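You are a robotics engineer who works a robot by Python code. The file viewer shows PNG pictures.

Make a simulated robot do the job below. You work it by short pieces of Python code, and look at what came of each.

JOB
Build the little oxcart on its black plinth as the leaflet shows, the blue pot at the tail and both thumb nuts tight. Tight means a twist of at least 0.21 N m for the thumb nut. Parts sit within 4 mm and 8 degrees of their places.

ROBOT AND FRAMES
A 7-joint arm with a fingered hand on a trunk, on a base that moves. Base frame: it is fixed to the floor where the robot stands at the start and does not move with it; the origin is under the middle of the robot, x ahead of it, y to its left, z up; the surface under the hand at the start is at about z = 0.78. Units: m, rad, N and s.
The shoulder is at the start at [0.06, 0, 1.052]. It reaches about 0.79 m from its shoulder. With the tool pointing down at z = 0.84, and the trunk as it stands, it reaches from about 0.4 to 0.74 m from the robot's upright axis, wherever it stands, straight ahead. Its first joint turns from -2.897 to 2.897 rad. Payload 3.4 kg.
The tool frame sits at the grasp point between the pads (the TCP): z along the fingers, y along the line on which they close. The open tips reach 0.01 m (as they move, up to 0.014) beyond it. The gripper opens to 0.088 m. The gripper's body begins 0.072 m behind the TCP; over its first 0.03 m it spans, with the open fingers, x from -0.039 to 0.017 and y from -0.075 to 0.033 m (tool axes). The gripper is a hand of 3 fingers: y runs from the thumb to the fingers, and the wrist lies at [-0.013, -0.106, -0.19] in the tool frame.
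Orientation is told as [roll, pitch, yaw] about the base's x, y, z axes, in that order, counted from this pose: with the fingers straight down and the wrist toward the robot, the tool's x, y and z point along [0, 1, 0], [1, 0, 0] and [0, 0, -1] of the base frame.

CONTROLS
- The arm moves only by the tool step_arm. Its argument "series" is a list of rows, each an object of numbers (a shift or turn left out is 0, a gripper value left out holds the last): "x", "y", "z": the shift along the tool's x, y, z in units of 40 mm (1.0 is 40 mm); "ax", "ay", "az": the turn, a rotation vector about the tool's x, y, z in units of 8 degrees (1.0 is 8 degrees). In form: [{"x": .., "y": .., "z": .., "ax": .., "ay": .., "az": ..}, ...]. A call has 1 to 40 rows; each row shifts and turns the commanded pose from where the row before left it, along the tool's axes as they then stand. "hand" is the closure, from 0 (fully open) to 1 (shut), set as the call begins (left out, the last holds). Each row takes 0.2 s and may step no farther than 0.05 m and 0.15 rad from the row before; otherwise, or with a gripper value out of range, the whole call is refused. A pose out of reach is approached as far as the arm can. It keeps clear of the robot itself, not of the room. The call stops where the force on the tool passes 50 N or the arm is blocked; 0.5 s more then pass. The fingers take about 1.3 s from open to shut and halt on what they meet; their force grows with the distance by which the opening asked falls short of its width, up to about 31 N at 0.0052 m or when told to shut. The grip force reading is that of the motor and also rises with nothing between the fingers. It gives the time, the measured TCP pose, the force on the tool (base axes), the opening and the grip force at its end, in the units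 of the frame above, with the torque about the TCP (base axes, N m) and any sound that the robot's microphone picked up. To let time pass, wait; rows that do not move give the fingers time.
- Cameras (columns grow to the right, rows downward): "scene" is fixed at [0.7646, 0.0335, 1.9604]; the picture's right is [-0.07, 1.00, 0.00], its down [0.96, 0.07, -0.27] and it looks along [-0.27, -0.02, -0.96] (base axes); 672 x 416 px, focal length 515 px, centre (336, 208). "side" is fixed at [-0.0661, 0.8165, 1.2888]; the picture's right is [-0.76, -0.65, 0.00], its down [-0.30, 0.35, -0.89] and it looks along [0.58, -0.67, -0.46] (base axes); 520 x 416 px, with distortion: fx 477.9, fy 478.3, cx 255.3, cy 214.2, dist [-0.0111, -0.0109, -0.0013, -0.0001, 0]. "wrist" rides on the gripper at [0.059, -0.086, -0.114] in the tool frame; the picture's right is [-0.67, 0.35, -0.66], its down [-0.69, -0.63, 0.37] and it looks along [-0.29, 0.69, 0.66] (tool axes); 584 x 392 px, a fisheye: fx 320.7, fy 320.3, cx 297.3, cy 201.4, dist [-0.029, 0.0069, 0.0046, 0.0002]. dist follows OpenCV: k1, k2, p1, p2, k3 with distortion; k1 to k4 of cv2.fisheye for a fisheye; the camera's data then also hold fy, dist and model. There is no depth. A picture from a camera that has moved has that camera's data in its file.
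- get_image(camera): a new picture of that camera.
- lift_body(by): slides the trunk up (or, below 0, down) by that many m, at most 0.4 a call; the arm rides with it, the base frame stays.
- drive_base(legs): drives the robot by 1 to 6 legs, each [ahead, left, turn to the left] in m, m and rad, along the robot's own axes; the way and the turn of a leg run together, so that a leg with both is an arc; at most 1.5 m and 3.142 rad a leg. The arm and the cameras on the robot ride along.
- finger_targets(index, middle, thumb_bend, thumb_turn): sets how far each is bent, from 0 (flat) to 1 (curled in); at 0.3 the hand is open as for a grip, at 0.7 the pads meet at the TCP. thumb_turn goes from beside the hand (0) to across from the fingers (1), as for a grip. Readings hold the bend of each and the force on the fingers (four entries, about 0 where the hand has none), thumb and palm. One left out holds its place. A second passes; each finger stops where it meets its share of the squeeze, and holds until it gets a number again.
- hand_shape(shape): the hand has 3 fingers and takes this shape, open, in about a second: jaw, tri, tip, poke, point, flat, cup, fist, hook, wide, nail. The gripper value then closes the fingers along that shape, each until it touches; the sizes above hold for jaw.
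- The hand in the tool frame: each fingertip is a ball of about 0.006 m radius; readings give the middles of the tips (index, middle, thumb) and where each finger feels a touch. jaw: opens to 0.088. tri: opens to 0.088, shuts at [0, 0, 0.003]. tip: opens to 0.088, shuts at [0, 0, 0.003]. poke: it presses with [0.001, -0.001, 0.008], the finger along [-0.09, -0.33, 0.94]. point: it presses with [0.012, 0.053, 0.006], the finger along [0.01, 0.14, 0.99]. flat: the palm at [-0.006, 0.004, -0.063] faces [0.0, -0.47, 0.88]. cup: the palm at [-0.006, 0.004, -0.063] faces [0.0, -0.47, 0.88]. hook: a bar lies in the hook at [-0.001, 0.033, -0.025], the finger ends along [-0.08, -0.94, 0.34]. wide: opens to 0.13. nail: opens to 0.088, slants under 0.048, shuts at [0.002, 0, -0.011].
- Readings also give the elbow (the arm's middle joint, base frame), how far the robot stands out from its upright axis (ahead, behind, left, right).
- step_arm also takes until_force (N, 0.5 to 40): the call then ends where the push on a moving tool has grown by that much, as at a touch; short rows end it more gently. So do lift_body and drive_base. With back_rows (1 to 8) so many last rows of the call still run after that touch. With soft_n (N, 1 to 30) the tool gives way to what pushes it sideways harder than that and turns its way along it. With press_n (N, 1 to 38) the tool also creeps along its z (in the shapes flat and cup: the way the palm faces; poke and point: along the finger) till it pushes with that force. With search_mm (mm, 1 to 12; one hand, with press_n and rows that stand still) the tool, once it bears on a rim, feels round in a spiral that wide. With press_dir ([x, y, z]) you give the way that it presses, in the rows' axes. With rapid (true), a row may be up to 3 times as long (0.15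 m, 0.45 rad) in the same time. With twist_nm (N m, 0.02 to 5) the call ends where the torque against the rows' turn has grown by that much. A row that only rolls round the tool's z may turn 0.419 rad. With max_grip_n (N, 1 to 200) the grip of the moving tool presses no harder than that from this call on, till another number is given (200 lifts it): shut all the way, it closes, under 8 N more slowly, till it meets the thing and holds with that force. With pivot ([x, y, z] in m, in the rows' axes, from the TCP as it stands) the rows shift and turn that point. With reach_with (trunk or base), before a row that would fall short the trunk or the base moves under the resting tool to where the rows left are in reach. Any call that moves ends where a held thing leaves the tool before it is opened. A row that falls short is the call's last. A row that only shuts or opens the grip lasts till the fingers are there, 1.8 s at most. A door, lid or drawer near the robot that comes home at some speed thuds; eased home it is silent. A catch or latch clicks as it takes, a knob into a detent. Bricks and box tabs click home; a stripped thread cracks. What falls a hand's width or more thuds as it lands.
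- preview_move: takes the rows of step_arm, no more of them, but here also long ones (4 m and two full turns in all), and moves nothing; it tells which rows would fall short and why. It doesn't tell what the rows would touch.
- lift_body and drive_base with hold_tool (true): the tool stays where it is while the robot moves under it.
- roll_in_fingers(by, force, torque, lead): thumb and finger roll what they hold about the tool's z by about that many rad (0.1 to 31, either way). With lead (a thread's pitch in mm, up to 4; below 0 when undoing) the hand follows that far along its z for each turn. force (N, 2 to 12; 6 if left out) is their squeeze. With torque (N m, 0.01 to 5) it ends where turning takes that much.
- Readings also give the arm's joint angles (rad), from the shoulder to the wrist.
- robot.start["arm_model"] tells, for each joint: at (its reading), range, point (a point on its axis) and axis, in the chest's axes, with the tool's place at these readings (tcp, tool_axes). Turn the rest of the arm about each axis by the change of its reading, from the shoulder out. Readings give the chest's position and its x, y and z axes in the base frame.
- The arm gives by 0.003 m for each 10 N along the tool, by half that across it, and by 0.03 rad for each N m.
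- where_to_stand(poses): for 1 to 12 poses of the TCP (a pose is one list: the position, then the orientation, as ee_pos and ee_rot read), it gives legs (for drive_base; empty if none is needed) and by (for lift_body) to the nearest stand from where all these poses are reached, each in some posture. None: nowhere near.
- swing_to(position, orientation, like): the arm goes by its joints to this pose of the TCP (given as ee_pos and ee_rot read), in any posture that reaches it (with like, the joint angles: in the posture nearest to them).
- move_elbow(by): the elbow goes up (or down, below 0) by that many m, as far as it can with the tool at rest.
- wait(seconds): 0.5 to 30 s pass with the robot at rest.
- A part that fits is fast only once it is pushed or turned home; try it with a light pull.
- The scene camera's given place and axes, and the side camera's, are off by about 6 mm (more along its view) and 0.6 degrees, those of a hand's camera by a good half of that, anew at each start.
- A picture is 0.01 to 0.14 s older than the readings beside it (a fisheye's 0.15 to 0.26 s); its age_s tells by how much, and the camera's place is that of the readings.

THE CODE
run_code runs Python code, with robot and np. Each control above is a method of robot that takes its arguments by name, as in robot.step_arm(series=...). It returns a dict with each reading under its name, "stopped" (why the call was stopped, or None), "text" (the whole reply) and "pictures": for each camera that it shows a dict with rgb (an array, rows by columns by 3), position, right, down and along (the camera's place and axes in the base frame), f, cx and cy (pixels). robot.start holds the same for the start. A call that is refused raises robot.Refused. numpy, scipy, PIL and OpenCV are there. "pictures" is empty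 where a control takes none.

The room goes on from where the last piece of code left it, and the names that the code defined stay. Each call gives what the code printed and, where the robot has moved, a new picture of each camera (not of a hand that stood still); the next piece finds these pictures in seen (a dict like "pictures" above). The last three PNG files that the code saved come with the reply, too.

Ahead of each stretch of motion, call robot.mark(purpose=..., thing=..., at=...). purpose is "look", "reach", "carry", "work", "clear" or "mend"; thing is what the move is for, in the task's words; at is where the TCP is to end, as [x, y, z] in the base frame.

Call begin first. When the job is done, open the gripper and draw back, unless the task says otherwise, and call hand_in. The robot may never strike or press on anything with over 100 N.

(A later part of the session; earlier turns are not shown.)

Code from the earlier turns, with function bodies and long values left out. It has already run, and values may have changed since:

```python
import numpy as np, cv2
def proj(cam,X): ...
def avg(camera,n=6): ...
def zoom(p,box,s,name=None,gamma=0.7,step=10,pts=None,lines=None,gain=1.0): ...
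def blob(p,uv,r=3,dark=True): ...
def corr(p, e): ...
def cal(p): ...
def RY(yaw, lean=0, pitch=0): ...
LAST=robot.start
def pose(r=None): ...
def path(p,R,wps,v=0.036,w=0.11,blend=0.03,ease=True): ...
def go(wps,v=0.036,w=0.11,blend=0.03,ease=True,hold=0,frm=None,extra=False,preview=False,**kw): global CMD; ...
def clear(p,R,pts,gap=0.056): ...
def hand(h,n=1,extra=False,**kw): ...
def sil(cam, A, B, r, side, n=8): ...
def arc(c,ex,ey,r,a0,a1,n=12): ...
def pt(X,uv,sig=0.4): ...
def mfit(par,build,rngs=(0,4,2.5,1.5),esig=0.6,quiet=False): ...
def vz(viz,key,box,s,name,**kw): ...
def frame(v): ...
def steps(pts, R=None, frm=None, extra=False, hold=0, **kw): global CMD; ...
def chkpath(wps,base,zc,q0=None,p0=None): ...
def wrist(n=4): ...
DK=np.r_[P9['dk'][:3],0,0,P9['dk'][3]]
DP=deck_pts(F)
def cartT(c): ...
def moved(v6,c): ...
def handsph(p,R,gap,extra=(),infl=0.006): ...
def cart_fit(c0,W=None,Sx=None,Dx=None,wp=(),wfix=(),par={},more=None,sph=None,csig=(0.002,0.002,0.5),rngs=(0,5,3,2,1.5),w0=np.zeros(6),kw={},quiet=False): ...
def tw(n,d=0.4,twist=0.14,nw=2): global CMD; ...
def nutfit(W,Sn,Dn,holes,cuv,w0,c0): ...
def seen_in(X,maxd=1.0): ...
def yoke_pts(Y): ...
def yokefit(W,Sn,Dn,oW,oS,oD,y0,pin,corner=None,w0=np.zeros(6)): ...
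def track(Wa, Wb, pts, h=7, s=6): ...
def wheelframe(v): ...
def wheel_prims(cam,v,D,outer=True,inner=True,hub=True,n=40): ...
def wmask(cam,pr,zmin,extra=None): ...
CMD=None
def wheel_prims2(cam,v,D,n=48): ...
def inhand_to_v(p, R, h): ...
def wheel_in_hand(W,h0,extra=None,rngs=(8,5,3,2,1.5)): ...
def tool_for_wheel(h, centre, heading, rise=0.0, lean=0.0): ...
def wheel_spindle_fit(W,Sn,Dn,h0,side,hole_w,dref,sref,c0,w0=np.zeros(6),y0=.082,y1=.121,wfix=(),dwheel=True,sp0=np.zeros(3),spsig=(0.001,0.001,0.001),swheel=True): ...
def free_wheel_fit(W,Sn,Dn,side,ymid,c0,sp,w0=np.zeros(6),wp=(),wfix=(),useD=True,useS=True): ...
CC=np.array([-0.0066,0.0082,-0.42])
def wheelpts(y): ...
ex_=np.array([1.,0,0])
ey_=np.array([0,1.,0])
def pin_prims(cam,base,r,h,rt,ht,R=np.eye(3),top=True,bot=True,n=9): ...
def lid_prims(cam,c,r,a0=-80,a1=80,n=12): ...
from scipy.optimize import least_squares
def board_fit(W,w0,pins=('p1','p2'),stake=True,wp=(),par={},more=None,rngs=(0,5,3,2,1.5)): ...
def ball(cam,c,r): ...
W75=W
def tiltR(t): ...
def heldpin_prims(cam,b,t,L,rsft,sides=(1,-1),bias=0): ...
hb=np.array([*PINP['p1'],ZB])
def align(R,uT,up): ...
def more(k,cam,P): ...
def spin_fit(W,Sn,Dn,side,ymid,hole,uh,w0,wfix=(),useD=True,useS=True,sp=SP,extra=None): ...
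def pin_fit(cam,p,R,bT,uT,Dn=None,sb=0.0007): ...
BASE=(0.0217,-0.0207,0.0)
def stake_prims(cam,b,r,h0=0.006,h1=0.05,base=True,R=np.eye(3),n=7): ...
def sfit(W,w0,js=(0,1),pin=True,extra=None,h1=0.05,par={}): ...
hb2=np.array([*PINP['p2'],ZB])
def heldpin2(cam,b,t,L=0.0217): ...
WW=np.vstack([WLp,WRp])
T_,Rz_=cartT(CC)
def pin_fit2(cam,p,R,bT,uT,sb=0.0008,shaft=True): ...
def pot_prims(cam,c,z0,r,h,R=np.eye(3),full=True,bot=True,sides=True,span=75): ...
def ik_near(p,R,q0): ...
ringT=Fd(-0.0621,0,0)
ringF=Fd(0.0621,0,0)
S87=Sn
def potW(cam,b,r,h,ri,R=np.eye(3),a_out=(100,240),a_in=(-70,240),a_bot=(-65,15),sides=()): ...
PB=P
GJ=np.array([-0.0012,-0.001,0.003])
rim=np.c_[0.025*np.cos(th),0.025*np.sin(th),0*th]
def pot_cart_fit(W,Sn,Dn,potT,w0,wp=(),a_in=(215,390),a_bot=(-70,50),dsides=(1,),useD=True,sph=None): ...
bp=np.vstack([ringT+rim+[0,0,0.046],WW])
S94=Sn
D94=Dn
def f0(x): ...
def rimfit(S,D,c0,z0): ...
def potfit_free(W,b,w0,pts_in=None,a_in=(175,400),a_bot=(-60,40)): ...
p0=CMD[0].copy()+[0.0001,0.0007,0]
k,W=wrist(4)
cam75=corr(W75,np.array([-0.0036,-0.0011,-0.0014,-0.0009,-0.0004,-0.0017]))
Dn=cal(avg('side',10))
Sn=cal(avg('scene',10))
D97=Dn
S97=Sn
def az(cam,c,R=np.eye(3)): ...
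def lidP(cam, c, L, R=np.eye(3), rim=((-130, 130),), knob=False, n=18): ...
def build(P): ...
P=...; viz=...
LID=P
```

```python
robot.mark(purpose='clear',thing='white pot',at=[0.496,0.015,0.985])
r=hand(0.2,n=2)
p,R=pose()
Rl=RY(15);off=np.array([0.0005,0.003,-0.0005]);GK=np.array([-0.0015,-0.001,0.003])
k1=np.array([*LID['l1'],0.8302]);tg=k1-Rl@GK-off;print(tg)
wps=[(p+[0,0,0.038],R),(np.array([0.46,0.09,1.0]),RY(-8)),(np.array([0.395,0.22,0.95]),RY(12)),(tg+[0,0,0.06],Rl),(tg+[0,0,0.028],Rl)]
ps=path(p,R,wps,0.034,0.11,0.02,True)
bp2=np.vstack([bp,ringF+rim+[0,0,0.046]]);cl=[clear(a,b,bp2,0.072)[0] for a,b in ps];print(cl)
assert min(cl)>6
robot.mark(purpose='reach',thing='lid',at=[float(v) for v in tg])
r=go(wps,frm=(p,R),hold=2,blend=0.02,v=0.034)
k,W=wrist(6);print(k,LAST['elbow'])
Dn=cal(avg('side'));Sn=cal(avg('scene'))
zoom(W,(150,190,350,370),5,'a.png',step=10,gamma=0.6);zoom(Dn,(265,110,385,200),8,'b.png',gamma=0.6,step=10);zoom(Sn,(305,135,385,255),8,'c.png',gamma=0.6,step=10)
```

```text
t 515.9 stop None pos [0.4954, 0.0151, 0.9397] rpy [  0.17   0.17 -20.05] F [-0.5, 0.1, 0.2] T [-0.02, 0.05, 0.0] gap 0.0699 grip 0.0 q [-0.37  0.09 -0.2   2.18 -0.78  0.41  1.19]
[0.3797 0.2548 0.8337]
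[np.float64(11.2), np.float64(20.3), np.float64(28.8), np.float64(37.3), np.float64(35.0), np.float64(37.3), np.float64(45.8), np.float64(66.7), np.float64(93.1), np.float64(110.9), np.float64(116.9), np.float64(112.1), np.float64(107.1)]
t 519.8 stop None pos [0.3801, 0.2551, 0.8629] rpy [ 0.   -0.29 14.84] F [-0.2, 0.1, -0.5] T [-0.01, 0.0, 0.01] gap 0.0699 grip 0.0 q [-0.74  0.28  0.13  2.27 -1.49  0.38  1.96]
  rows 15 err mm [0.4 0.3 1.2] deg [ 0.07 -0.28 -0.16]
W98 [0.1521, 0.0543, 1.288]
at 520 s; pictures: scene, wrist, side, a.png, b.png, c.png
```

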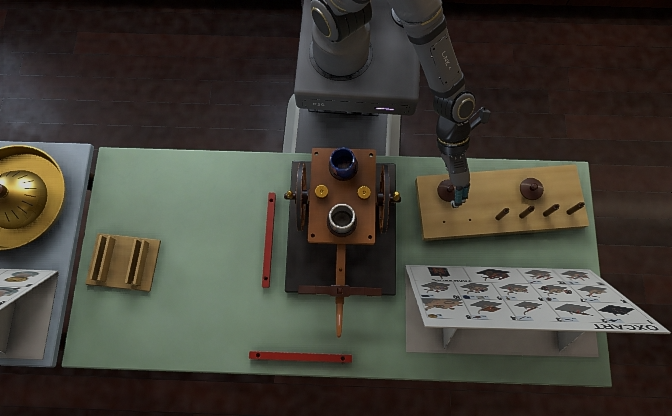

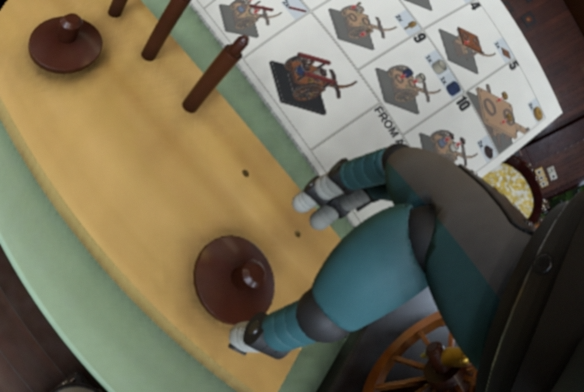

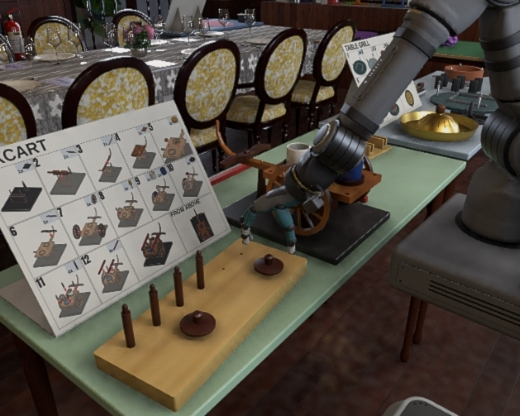

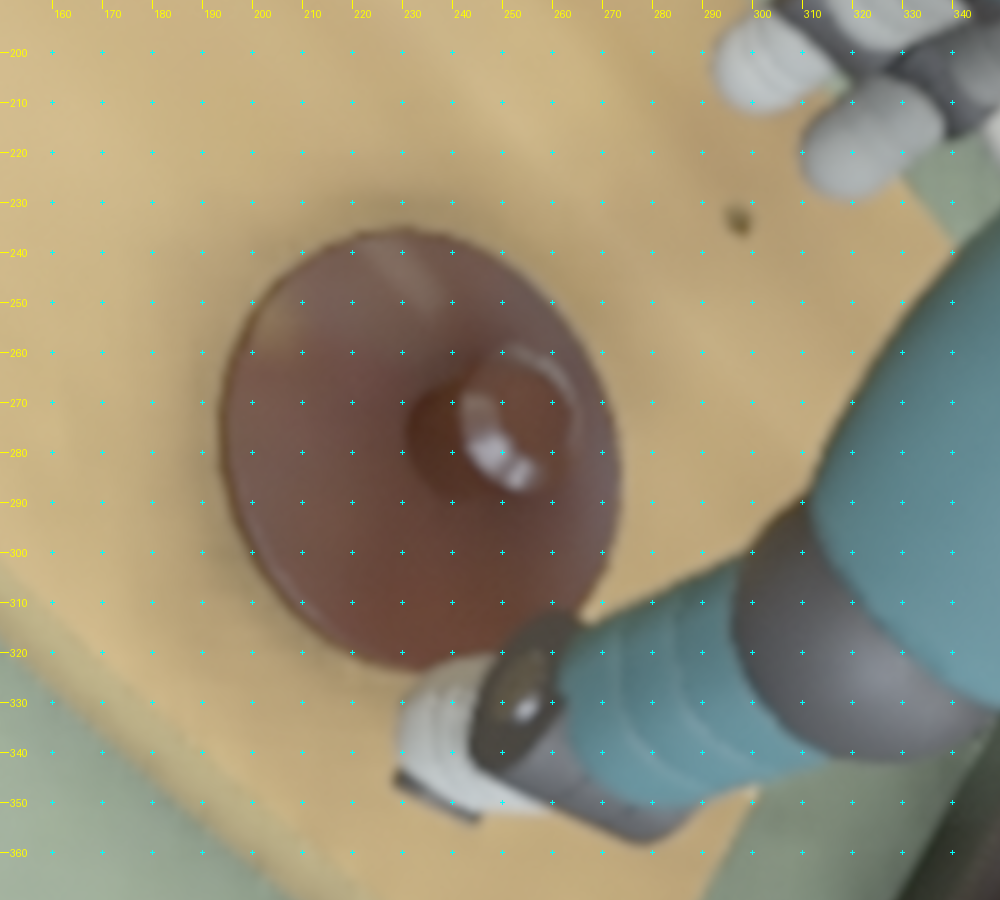

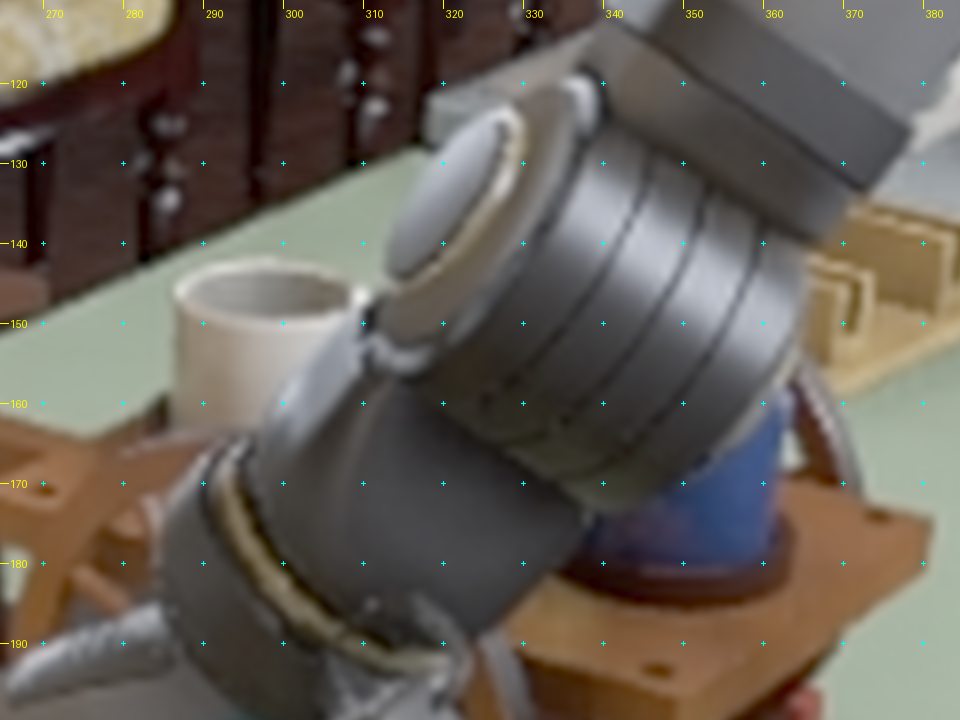

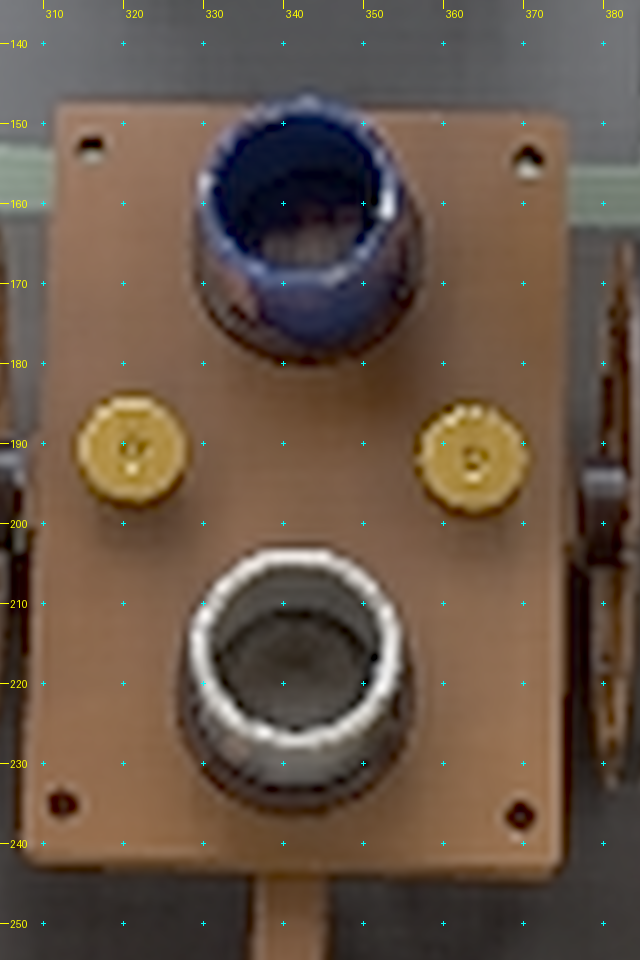

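```python
W98=W;S98=Sn;D98=Dn
c1=np.array([*LID['l1'],LID['z']]);c2=np.array([*LID['l2'],LID['z']])
ha=blob(W,(297,234),5);hb_=blob(W,(246,173),5);print(ha,hb_)
P,viz=sfit(W,np.array([-0.001,-0.002,-0.001,0,0,0]),js=(0,),pin=False,par=dict(d=(np.zeros(3),0.0005)),extra=lambda cam,P:[pt(hb,ha,0.4),pt(hb2,hb_,0.4)]+lidP(cam,c1+P['d'],LID,rim=((-215,50),),knob=1)+lidP(cam,c2,LID,rim=((-110,110),)))
vz(viz,'W',(0,0,340,340),3,'a.png');w98=P['w']
print('knob in tool',P['R'].T@(k1+P['d']-P['p']))
def rimfit2(S,D,c0):
    def build(P):
        o=[];b=np.array([*P['b'],P['z']-PB['h']])
        o.append(('S',S,potW(S,b,0.026,PB['h'],P['ri'],a_out=None,a_in=(0,345),a_bot=None)))
        return o
    return mfit(dict(b=(np.array(c0[:2]),0.002),z=(0.9503,0.0001),ri=(0.022,0.001)),build,rngs=(0,2,1.5))[0]['b']
potF=rimfit2(Sn,Dn,ringF);potB=rimfit2(Sn,Dn,ringT-[0,0.002,0]);print(potF,potB,ringF,ringT)
```

```text
(np.float64(297.37), np.float64(233.79)) (np.float64(245.26), np.float64(172.83))
W [-0.1, 0.07, -0.11, [0.1, -0.4], [0.2, -0.2], 0.28, 0.27, -0.11]
  w [-0.0004 -0.003   0.0002  0.001  -0.001  -0.0013] +- [0.0004 0.0004 0.0003 0.0017 0.0017 0.0013]
  d [0.0001 0.0003 0.0004] +- [0.0003 0.0002 0.0004]
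tcp [0.38   0.2577 0.8621] [-0.0645 -0.1332 14.9013] vs cmd [0.3 2.9 0.4] vs read [-0.1  2.6 -0.8]
knob in tool [-0.0012 -0.0007  0.0315]
S [-0.0]
  b [0.4946 0.0151] +- [0.0004 0.0004]
  z 0.9503 +- 0.0001
  ri 0.0221 +- 0.0003
S [-0.02]
  b [0.3719 0.0066] +- [0.0004 0.0004]
  z 0.9503 +- 0.0001
  ri 0.0223 +- 0.0003
[0.4946 0.0151] [0.3719 0.0066] [0.4961 0.0152 0.904 ] [0.372  0.0106 0.904 ]
at 520 s; pictures: a.png
```

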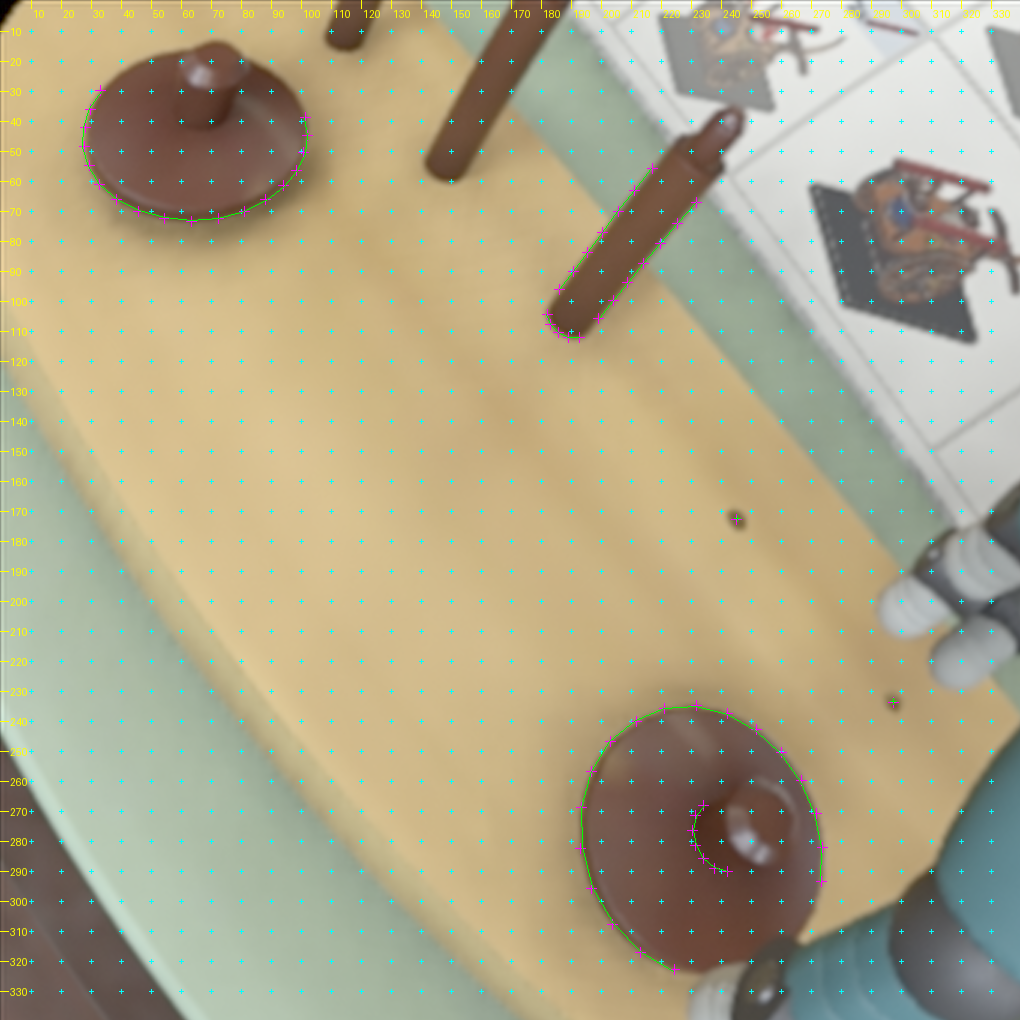

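```python
def circ(S,c0,z,r0,a=(0,345),n=24,rngs=(0,1.5,1,1)):
    P,viz=mfit(dict(b=(np.array(c0[:2]),0.002),r=(r0,0.001)),lambda P:[('S',S,[arc([*P['b'],z],ex_,ey_,P['r'],a[0],a[1],n)])],rngs=rngs,quiet=True);print(np.round(P['b'],4),round(P['r'],4));return P,viz
print('rings');Pa,va=circ(S87,ringT,0.914,0.032,a=(90,270));Pa2,va2=circ(S87,ringT,0.904,0.032,a=(-90,90));circ(S87,ringF,0.914,0.032,a=(90,270));circ(S87,ringF,0.904,0.032,a=(-90,90))
print('now');circ(S98,ringT,0.904,0.032,a=(-90,90));circ(S98,ringF,0.904,0.032,a=(-90,90))
S98b=cal(avg('scene',16))
Pb,vb=circ(S98b,[0.372,0.008],0.9503,0.022);circ(S94,[0.372,0.008],0.9503,0.022)
th=np.linspace(0,2*np.pi,60);C=lambda c,z,r:np.c_[c[0]+r*np.cos(th),c[1]+r*np.sin(th),z+0*th]
zoom(S98b,(322,140,364,186),20,'a.png',gamma=0.6,step=5)
zoom(S98b,(322,140,364,186),20,'b.png',gamma=0.6,lines=[proj(S98b,C(ringT,0.914,0.032)),proj(S98b,C(ringT,0.9503,0.0262)),proj(S98b,C(ringT,0.9503,0.022))])
zoom(S87,(322,140,364,186),20,'c.png',gamma=0.6,lines=[proj(S98b,C(ringT,0.914,0.032)),proj(S98b,C(ringT,0.914,0.0273))])
```

```text
rings
[0.3725 0.0096] 0.0317
[0.3727 0.0098] 0.032
[0.4965 0.0153] 0.0318
[0.4969 0.0154] 0.0319
now
[0.3725 0.0096] 0.0318
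[0.4966 0.0153] 0.0317
[0.3719 0.0066] 0.0222
[0.372  0.0071] 0.022
at 520 s; pictures: a.png, b.png, c.png
```

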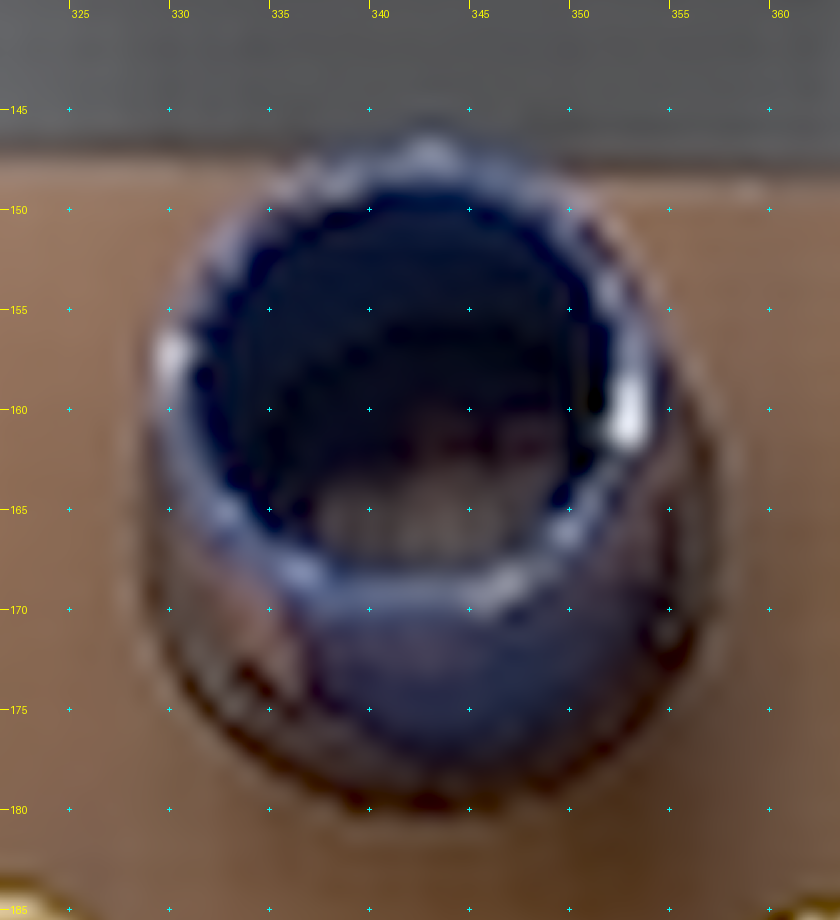

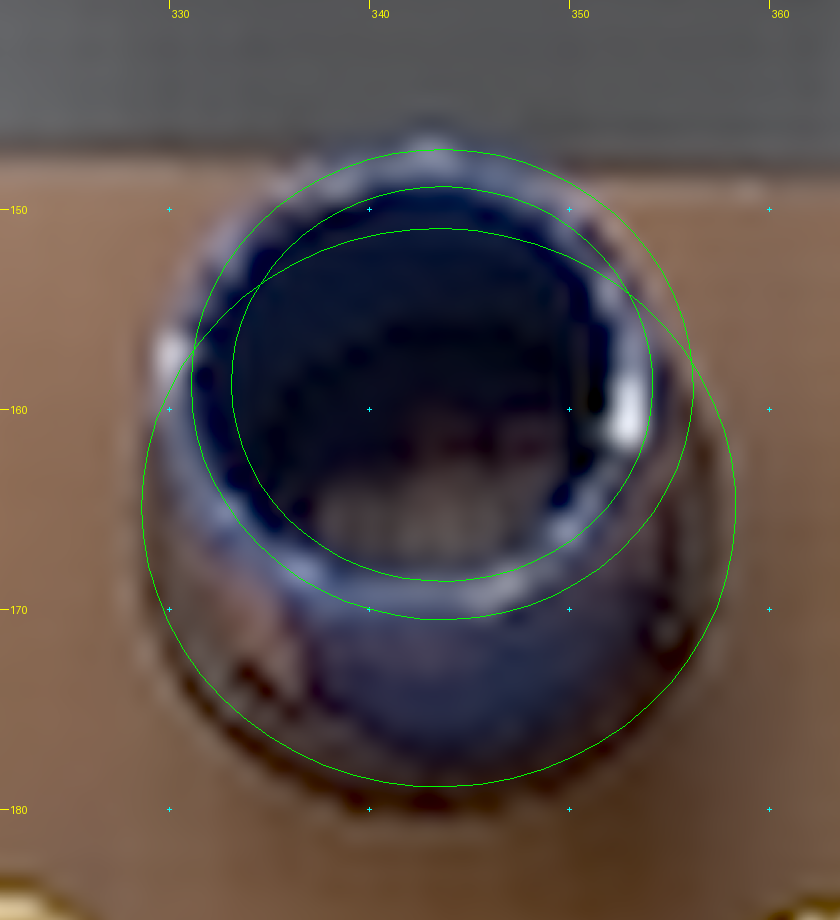

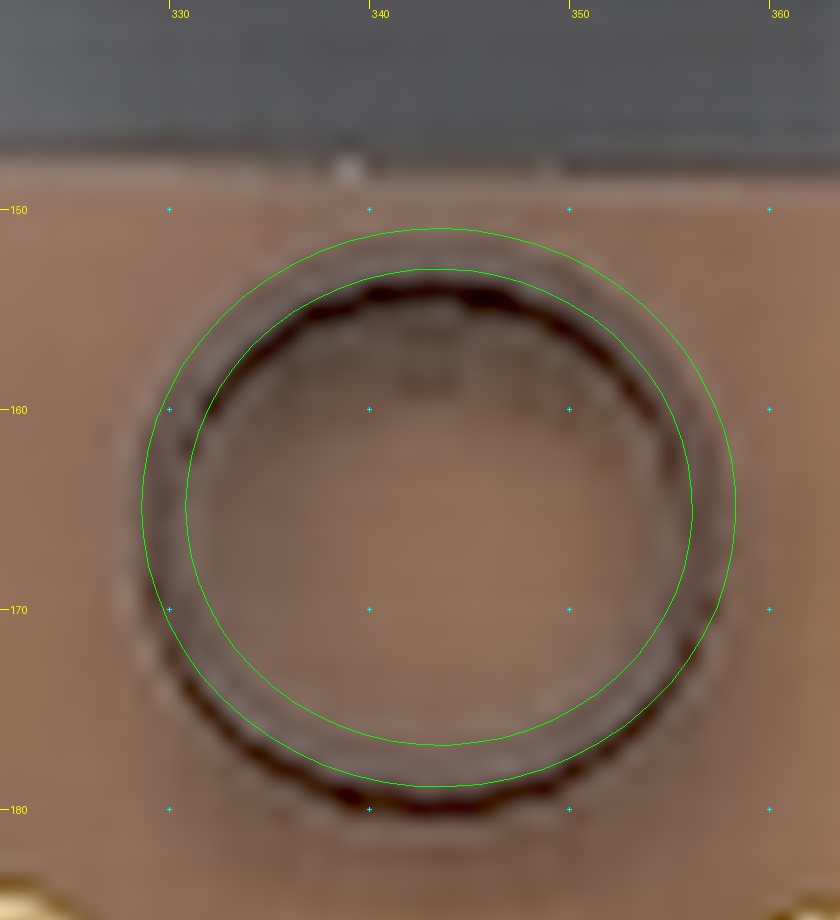

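```python
zoom(D94,(328,146,372,190),20,'a.png',gamma=0.6,step=5)
zoom(D97,(328,146,372,190),20,'b.png',gamma=0.6,step=5)
zoom(D98,(278,134,322,178),20,'c.png',gamma=0.8,step=5)
for z in (0.947,0.950,0.953):
    print(z,proj(D98,np.array([[*potF,z],[*potB,z]])))
```

```text
0.947 [[298.538  146.8534]
 [350.6615 159.2246]]
0.95 [[298.5964 145.5177]
 [350.7994 157.8167]]
0.953 [[298.655  144.1784]
 [350.9377 156.4048]]
at 520 s; pictures: a.png, b.png, c.png
```

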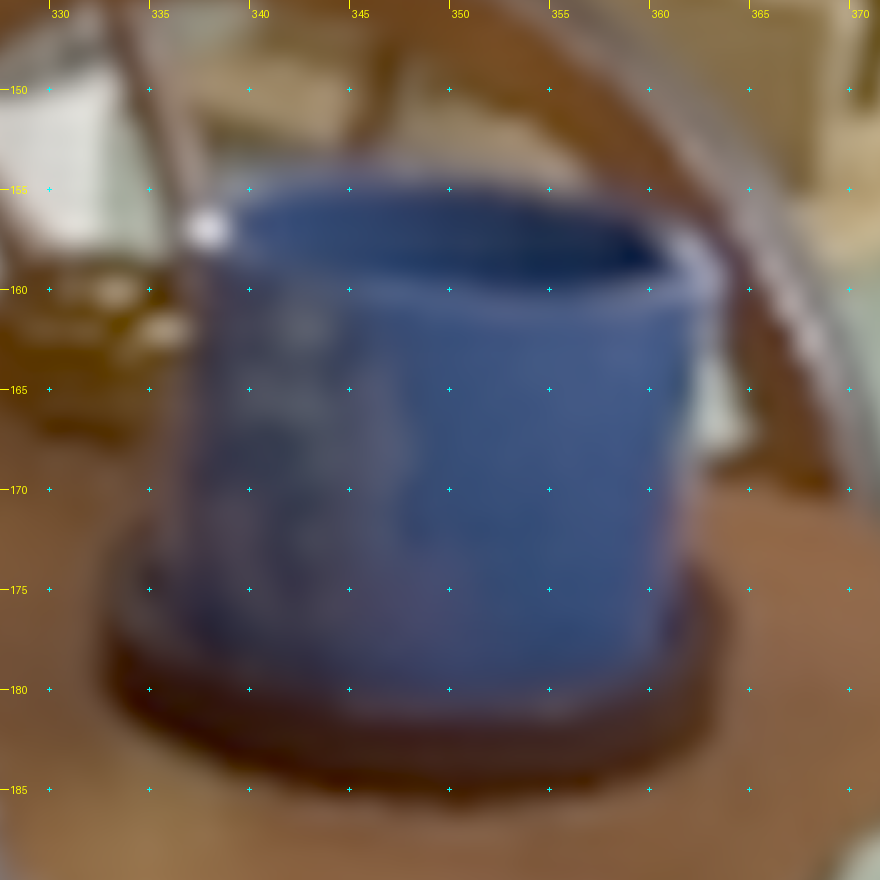

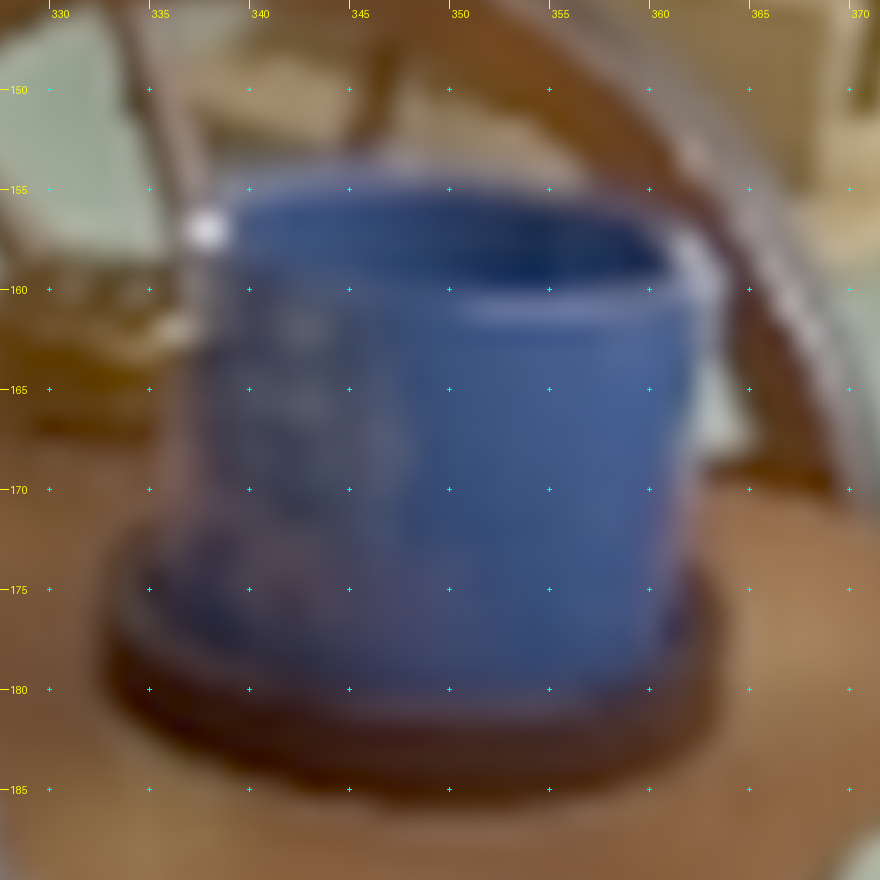

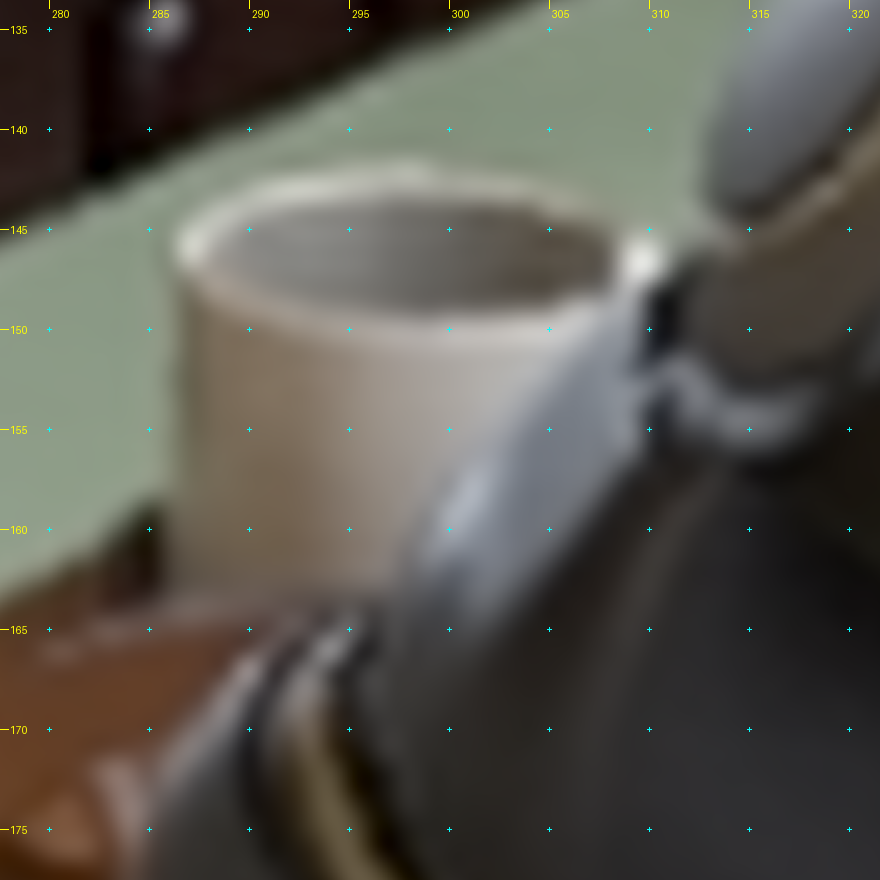

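```python
rT=np.array([0.3725,0.0097,0.904]);Rm=RY(85);off=np.array([0.001,0.002,0.001])
tg=rT+[0,-0.001,0.028]-Rm@GJ-off;print(tg)
wps=[(np.array([0.38,0.235,0.93]),RY(22)),(np.array([0.375,0.14,1.0]),RY(55)),(np.array([tg[0],tg[1]+0.02,1.0]),Rm),(tg+[0,0,0.042],Rm)]
ps=go(wps,preview=True,w=0.125);cl=[clear(a,b,bp2,0.072)[0] for a,b in ps];print(cl)
q=chkpath(ps[::3]+[(tg,Rm)],BASE,1.048,np.array(LAST['joint angles']))
print(clear(tg,Rm,WW,0.072))
```

```text
[0.3704 0.0078 0.934 ]
13 every row is in reach
fingertips at the last pose, as now bent (base frame): [[0.369, 0.049, 0.973], [0.384, 0.048, 0.973], [0.367, -0.034, 0.974]]
[np.float64(107.9), np.float64(111.3), np.float64(101.0), np.float64(80.4), np.float64(64.3), np.float64(56.5), np.float64(58.8), np.float64(61.7), np.float64(45.3), np.float64(40.3), np.float64(40.8), np.float64(28.9), np.float64(21.6)]
[0.38  0.251 0.875] [-0.85  0.23  0.01  2.28 -1.37  0.34  1.83] 0.0 0.0 elbow [0.14 0.05 1.29]
[0.379 0.207 0.951] [-0.7  -0.11 -0.05  2.37 -0.27  0.25  0.33] 0.0 0.0 elbow [ 0.09 -0.02  1.31]
[0.375 0.146 0.995] [-0.36 -0.27 -0.05  2.36  0.63  0.6  -1.06] 0.0 0.0 elbow [ 0.05 -0.04  1.31]
[0.372 0.069 1.   ] [ 0.03 -0.19 -0.03  2.26  0.74  1.04 -1.73] 0.0 0.0 elbow [ 0.07 -0.02  1.31]
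[0.37  0.008 0.976] [ 0.25 -0.04 -0.01  2.2   0.69  1.2  -2.07] 0.0 0.0 elbow [ 0.11 -0.03  1.31]
[0.37  0.008 0.934] [ 0.26  0.05 -0.    2.25  0.73  1.09 -2.17] 0.0 0.0 elbow [ 0.13 -0.03  1.31]
(np.float64(32.8), np.int64(5))
at 520 s; pictures: scene, wrist, side
```

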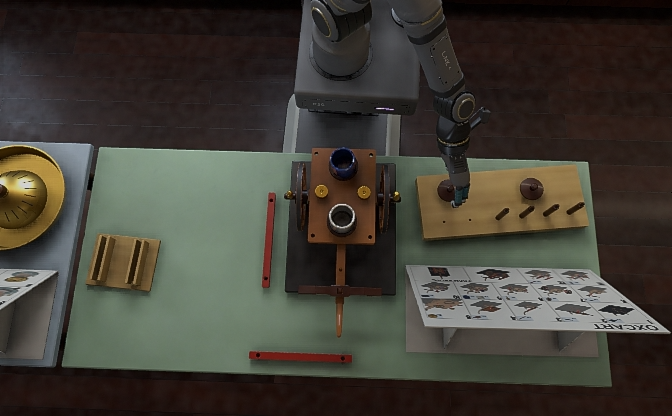

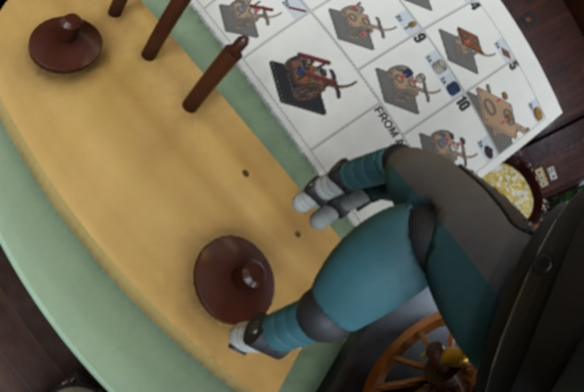

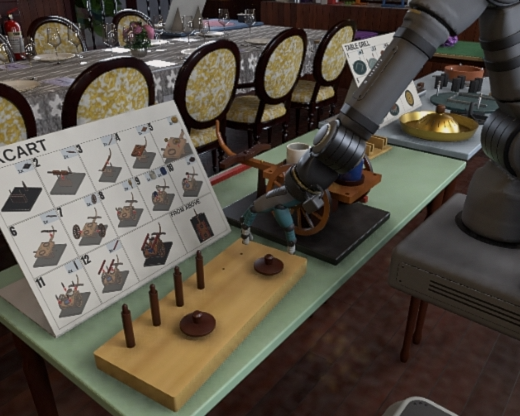

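```python
def rim3(S,D,c0,z0,aD=((115,245),(-60,60))):
    def build(P):
        Rp=tiltR(P['t']);c=np.array([*P['c'],P['z']]);a=az(D,c)
        return [('S',S,[arc(c,Rp[:,0],Rp[:,1],0.0221,0,345,24)]),('D',D,[arc(c,Rp[:,0],Rp[:,1],P['ri'],a+a0,a+a1,12) for a0,a1 in aD])]
    return mfit(dict(c=(np.array(c0),0.002),z=(z0,0.003),t=(np.zeros(2),4.),ri=(0.0222,0.0003)),build,rngs=(0,1,1,1,0.8))
Pw,vw=rim3(S98,D98,potF,0.9482);Pb,vb=rim3(S98,D97,potB,0.9507)
vz(vw,'D',(282,138,316,156),25,'a.png');vz(vb,'D',(333,148,367,166),25,'b.png')
```

```text
S [-0.02]
D [-0.02, -0.05]
  c [0.4941 0.0151] +- [0.0003 0.0003]
  z 0.9483 +- 0.0003
  t [2.9765 1.6554] +- [1.0175 1.1002]
  ri 0.0221 +- 0.0003
S [-0.1]
D [-0.03, 0.03]
  c [0.3721 0.0065] +- [0.0004 0.0004]
  z 0.9508 +- 0.0003
  t [3.9804 5.1374] +- [0.9471 1.0375]
  ri 0.0222 +- 0.0003
at 520 s; pictures: a.png, b.png
```

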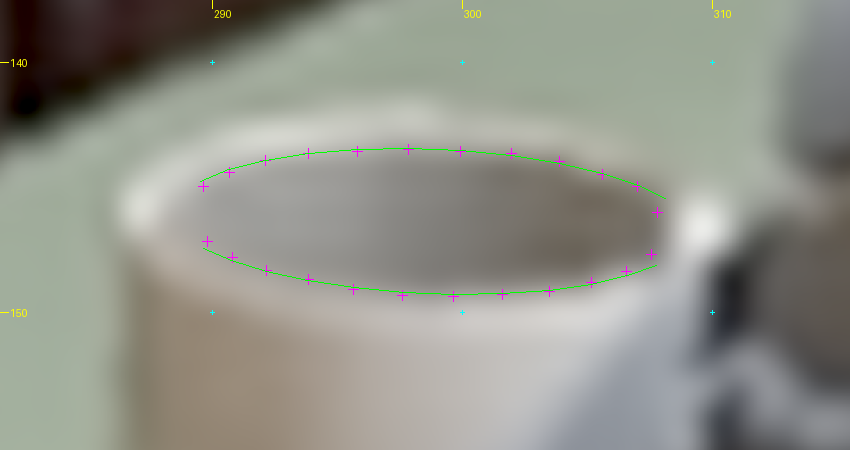

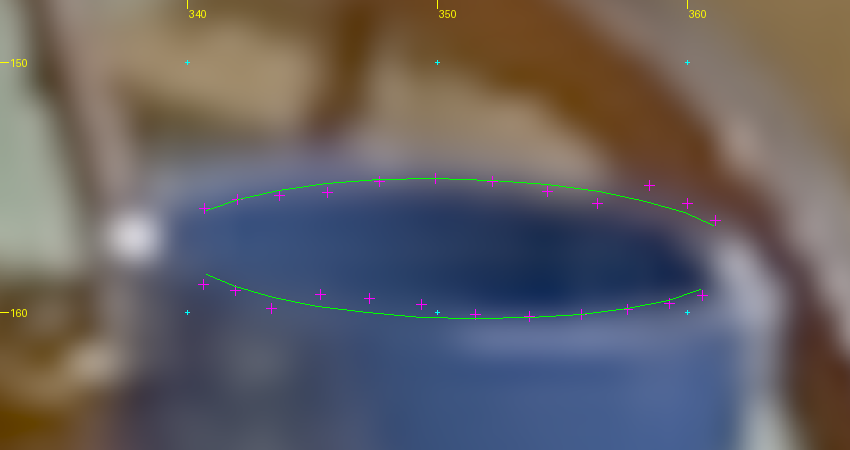

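```python
robot.mark(purpose='mend',thing='blue pot',at=[float(v) for v in tg])
r=go(wps,w=0.125,hold=2)
k,W=wrist(6);print(k,LAST['elbow'])
Dn=cal(avg('side'));Sn=cal(avg('scene'))
zoom(W,(150,190,350,370),5,'a.png',step=10,gamma=0.55);zoom(Dn,(310,120,390,200),10,'b.png',gamma=0.6,step=10)
```

```text
t 523.7 stop None pos [0.3728, 0.0064, 0.9777] rpy [-0.06  0.   84.97] F [-0.2, 0.4, -1.0] T [-0.04, -0.02, 0.02] gap 0.0699 grip 0.1 q [-1.34 -0.49 -1.42  2.18  0.19  1.03 -1.65]
  rows 15 err mm [ 2.4 -1.4  1.7] deg [-0.01 -0.06 -0.03]
W99 [0.086, -0.1392, 1.2808]
at 524 s; pictures: scene, wrist, side, a.png, b.png
```

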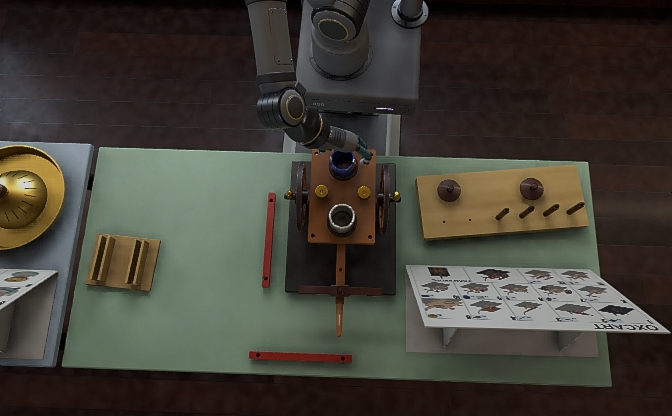

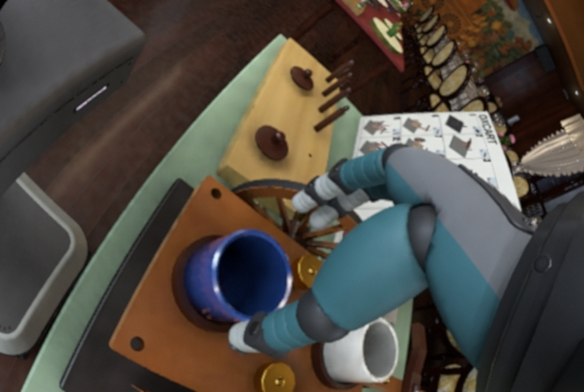

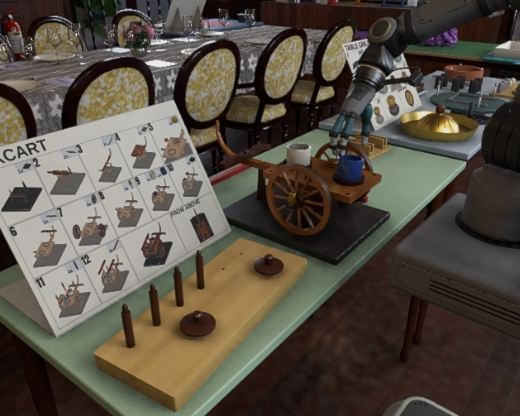

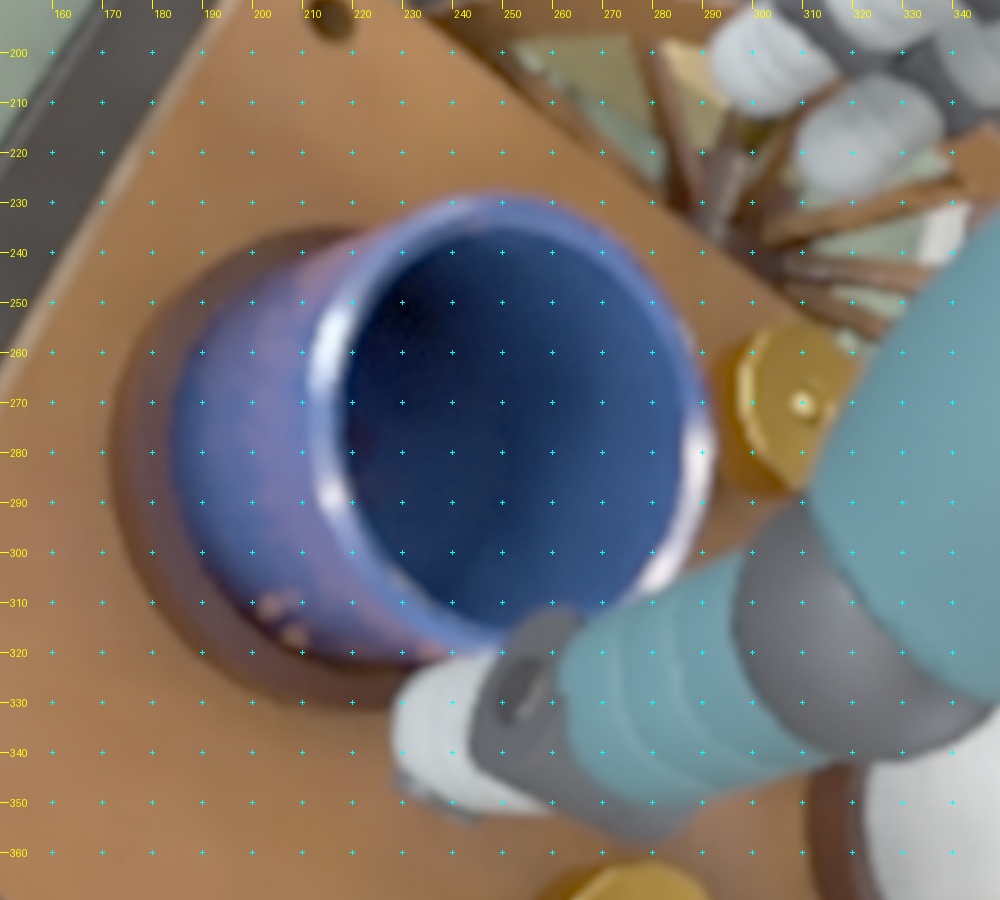

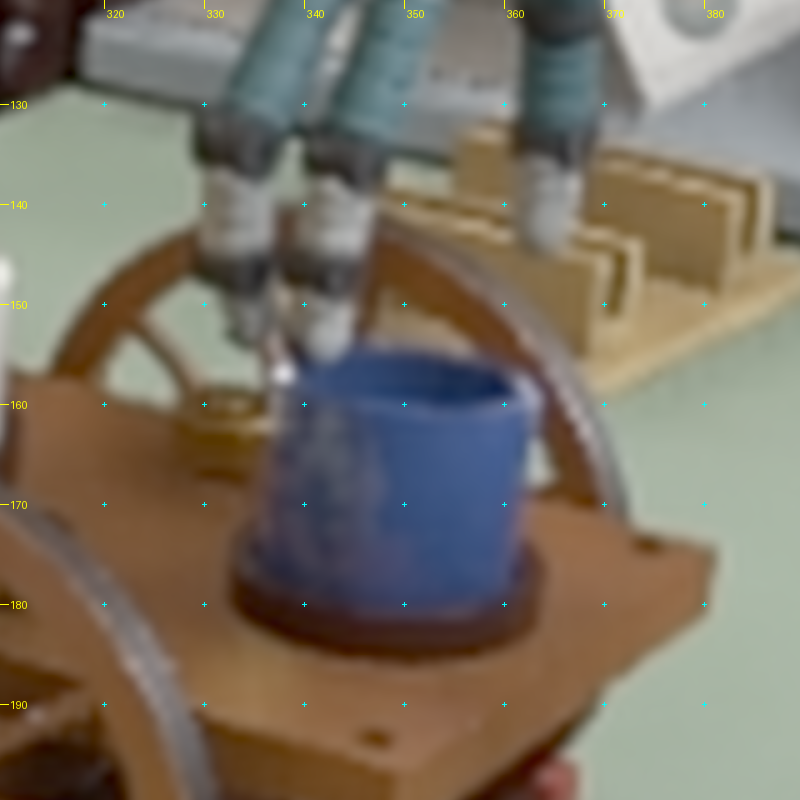

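```python
W99=W;S99=Sn;D99=Dn
u1=blob(W,(136,344),10);u2=blob(W,(216,194),7);print(u1,u2,proj(W,np.array([T_(DP['1']),T_(DP['2'])])))
def cocked_fit(W,Sn,Dn,c0,t0,w0,wp,a_in=(135,430),sides=(-1,),aS=(-60,200)):
    p,R=pose();sph=handsph(p,R,LAST['finger_gap'],extra=[(np.array([*c,z]),0.027) for c in (potB,potF) for z in (0.925,0.94)],infl=0.003)
    def more(k,cam,P):
        Rp=tiltR(P['t']);c=P['rim'];u=Rp[:,2];a=az(cam,c,Rp)
        if k=='W': return [arc(c,Rp[:,0],Rp[:,1],P['ri'],a+a_in[0],a+a_in[1],24)]+[sil(cam,c-0.012*u,c-0.03*u,P['rb'],s,5) for s in sides]
        if k=='S' and aS: return [arc(c,Rp[:,0],Rp[:,1],P['ri'],aS[0],aS[1],20)]
        if k=='D': return [sil(cam,c-0.006*u,c-0.03*u,P['rb'],s,6) for s in (1,-1)]
        return []
    P,viz=cart_fit(CC,W,Sn,Dn,wp=wp,par=dict(rim=(np.array(c0),0.0012),t=(np.array(t0),4.),ri=(0.0221,0.0002),rb=(0.0255,0.0004)),more=more,sph=sph,csig=(0.0005,0.0005,0.2),w0=w0,kw=dict(spin=False),rngs=(0,4,2.5,1.5,1.2))
    F_,_=frame(moved(DK,P['c']));P['rT']=F_(-0.0621,0,0);P['bot']=P['rim']-0.0443*tiltR(P['t'])[:,2];print('ring',P['rT'],'bottom',P['bot'],(P['bot']-P['rT'])*1000);return P,viz
def f0(x):
    c=corr(W,x*[.003,.003,.003,.002,.002,.002]);return np.r_[(proj(c,np.array([T_(DP['1']),T_(DP['2']),[*potB,0.9507]]))-[u1,u2,(252.5,275.5)]).ravel(),x]
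w0=least_squares(f0,np.zeros(6)).x*[.003,.003,.003,.002,.002,.002];print(w0)
P,viz=cocked_fit(W,Sn,Dn,[*potB,0.9507],[4.,1.],w0,[(DP['1'],u1,0.5),(DP['2'],u2,0.5)],aS=(-110,110))
vz(viz,'W',(50,160,350,392),3.5,'a.png');vz(viz,'D',(325,145,375,190),14,'b.png')
```

```text
(np.float64(136.95), np.float64(343.47)) (np.float64(215.39), np.float64(193.1)) [[136.1195 338.6567]
 [217.018  189.9889]]
[ 0.     -0.002   0.0005  0.0001  0.0006  0.0012]
W [-0.14, -0.76, -0.39, 0.41, -0.04, 0.4, [-0.0, -0.1], [0.6, -0.2], 0.06, 0.07]
S [-0.06, 0.06, -0.03, -0.12, 0.15, 0.18, -0.78, -0.55, -0.79, 0.03]
D [-0.11, -0.44, -0.36, 0.06, -0.22, 0.08, -0.06, 0.06, -0.36, 0.15]
  c [-0.0066  0.0078 -0.1386] +- [0.0002 0.0001 0.0897]
  rim [0.3717 0.0071 0.9512] +- [0.0002 0.0002 0.0004]
  t [ 5.5622 -0.5036] +- [0.6201 0.6252]
  ri 0.0222 +- 0.0001
  rb 0.0253 +- 0.0002
  w [-0.0006 -0.002  -0.0001 -0.0019  0.0028  0.0027] +- [0.0006 0.0005 0.0004 0.0021 0.0025 0.0022]
tcp [0.3707 0.009  0.9772] [-0.16 -0.01 84.68] vs cmd [0.3 1.2 1.2] vs read [-2.1  2.6 -0.5]
ring [0.372  0.0099 0.904 ] bottom [0.3721 0.0114 0.9071] [0.1024 1.4715 3.0606]
at 524 s; pictures: a.png, b.png
```

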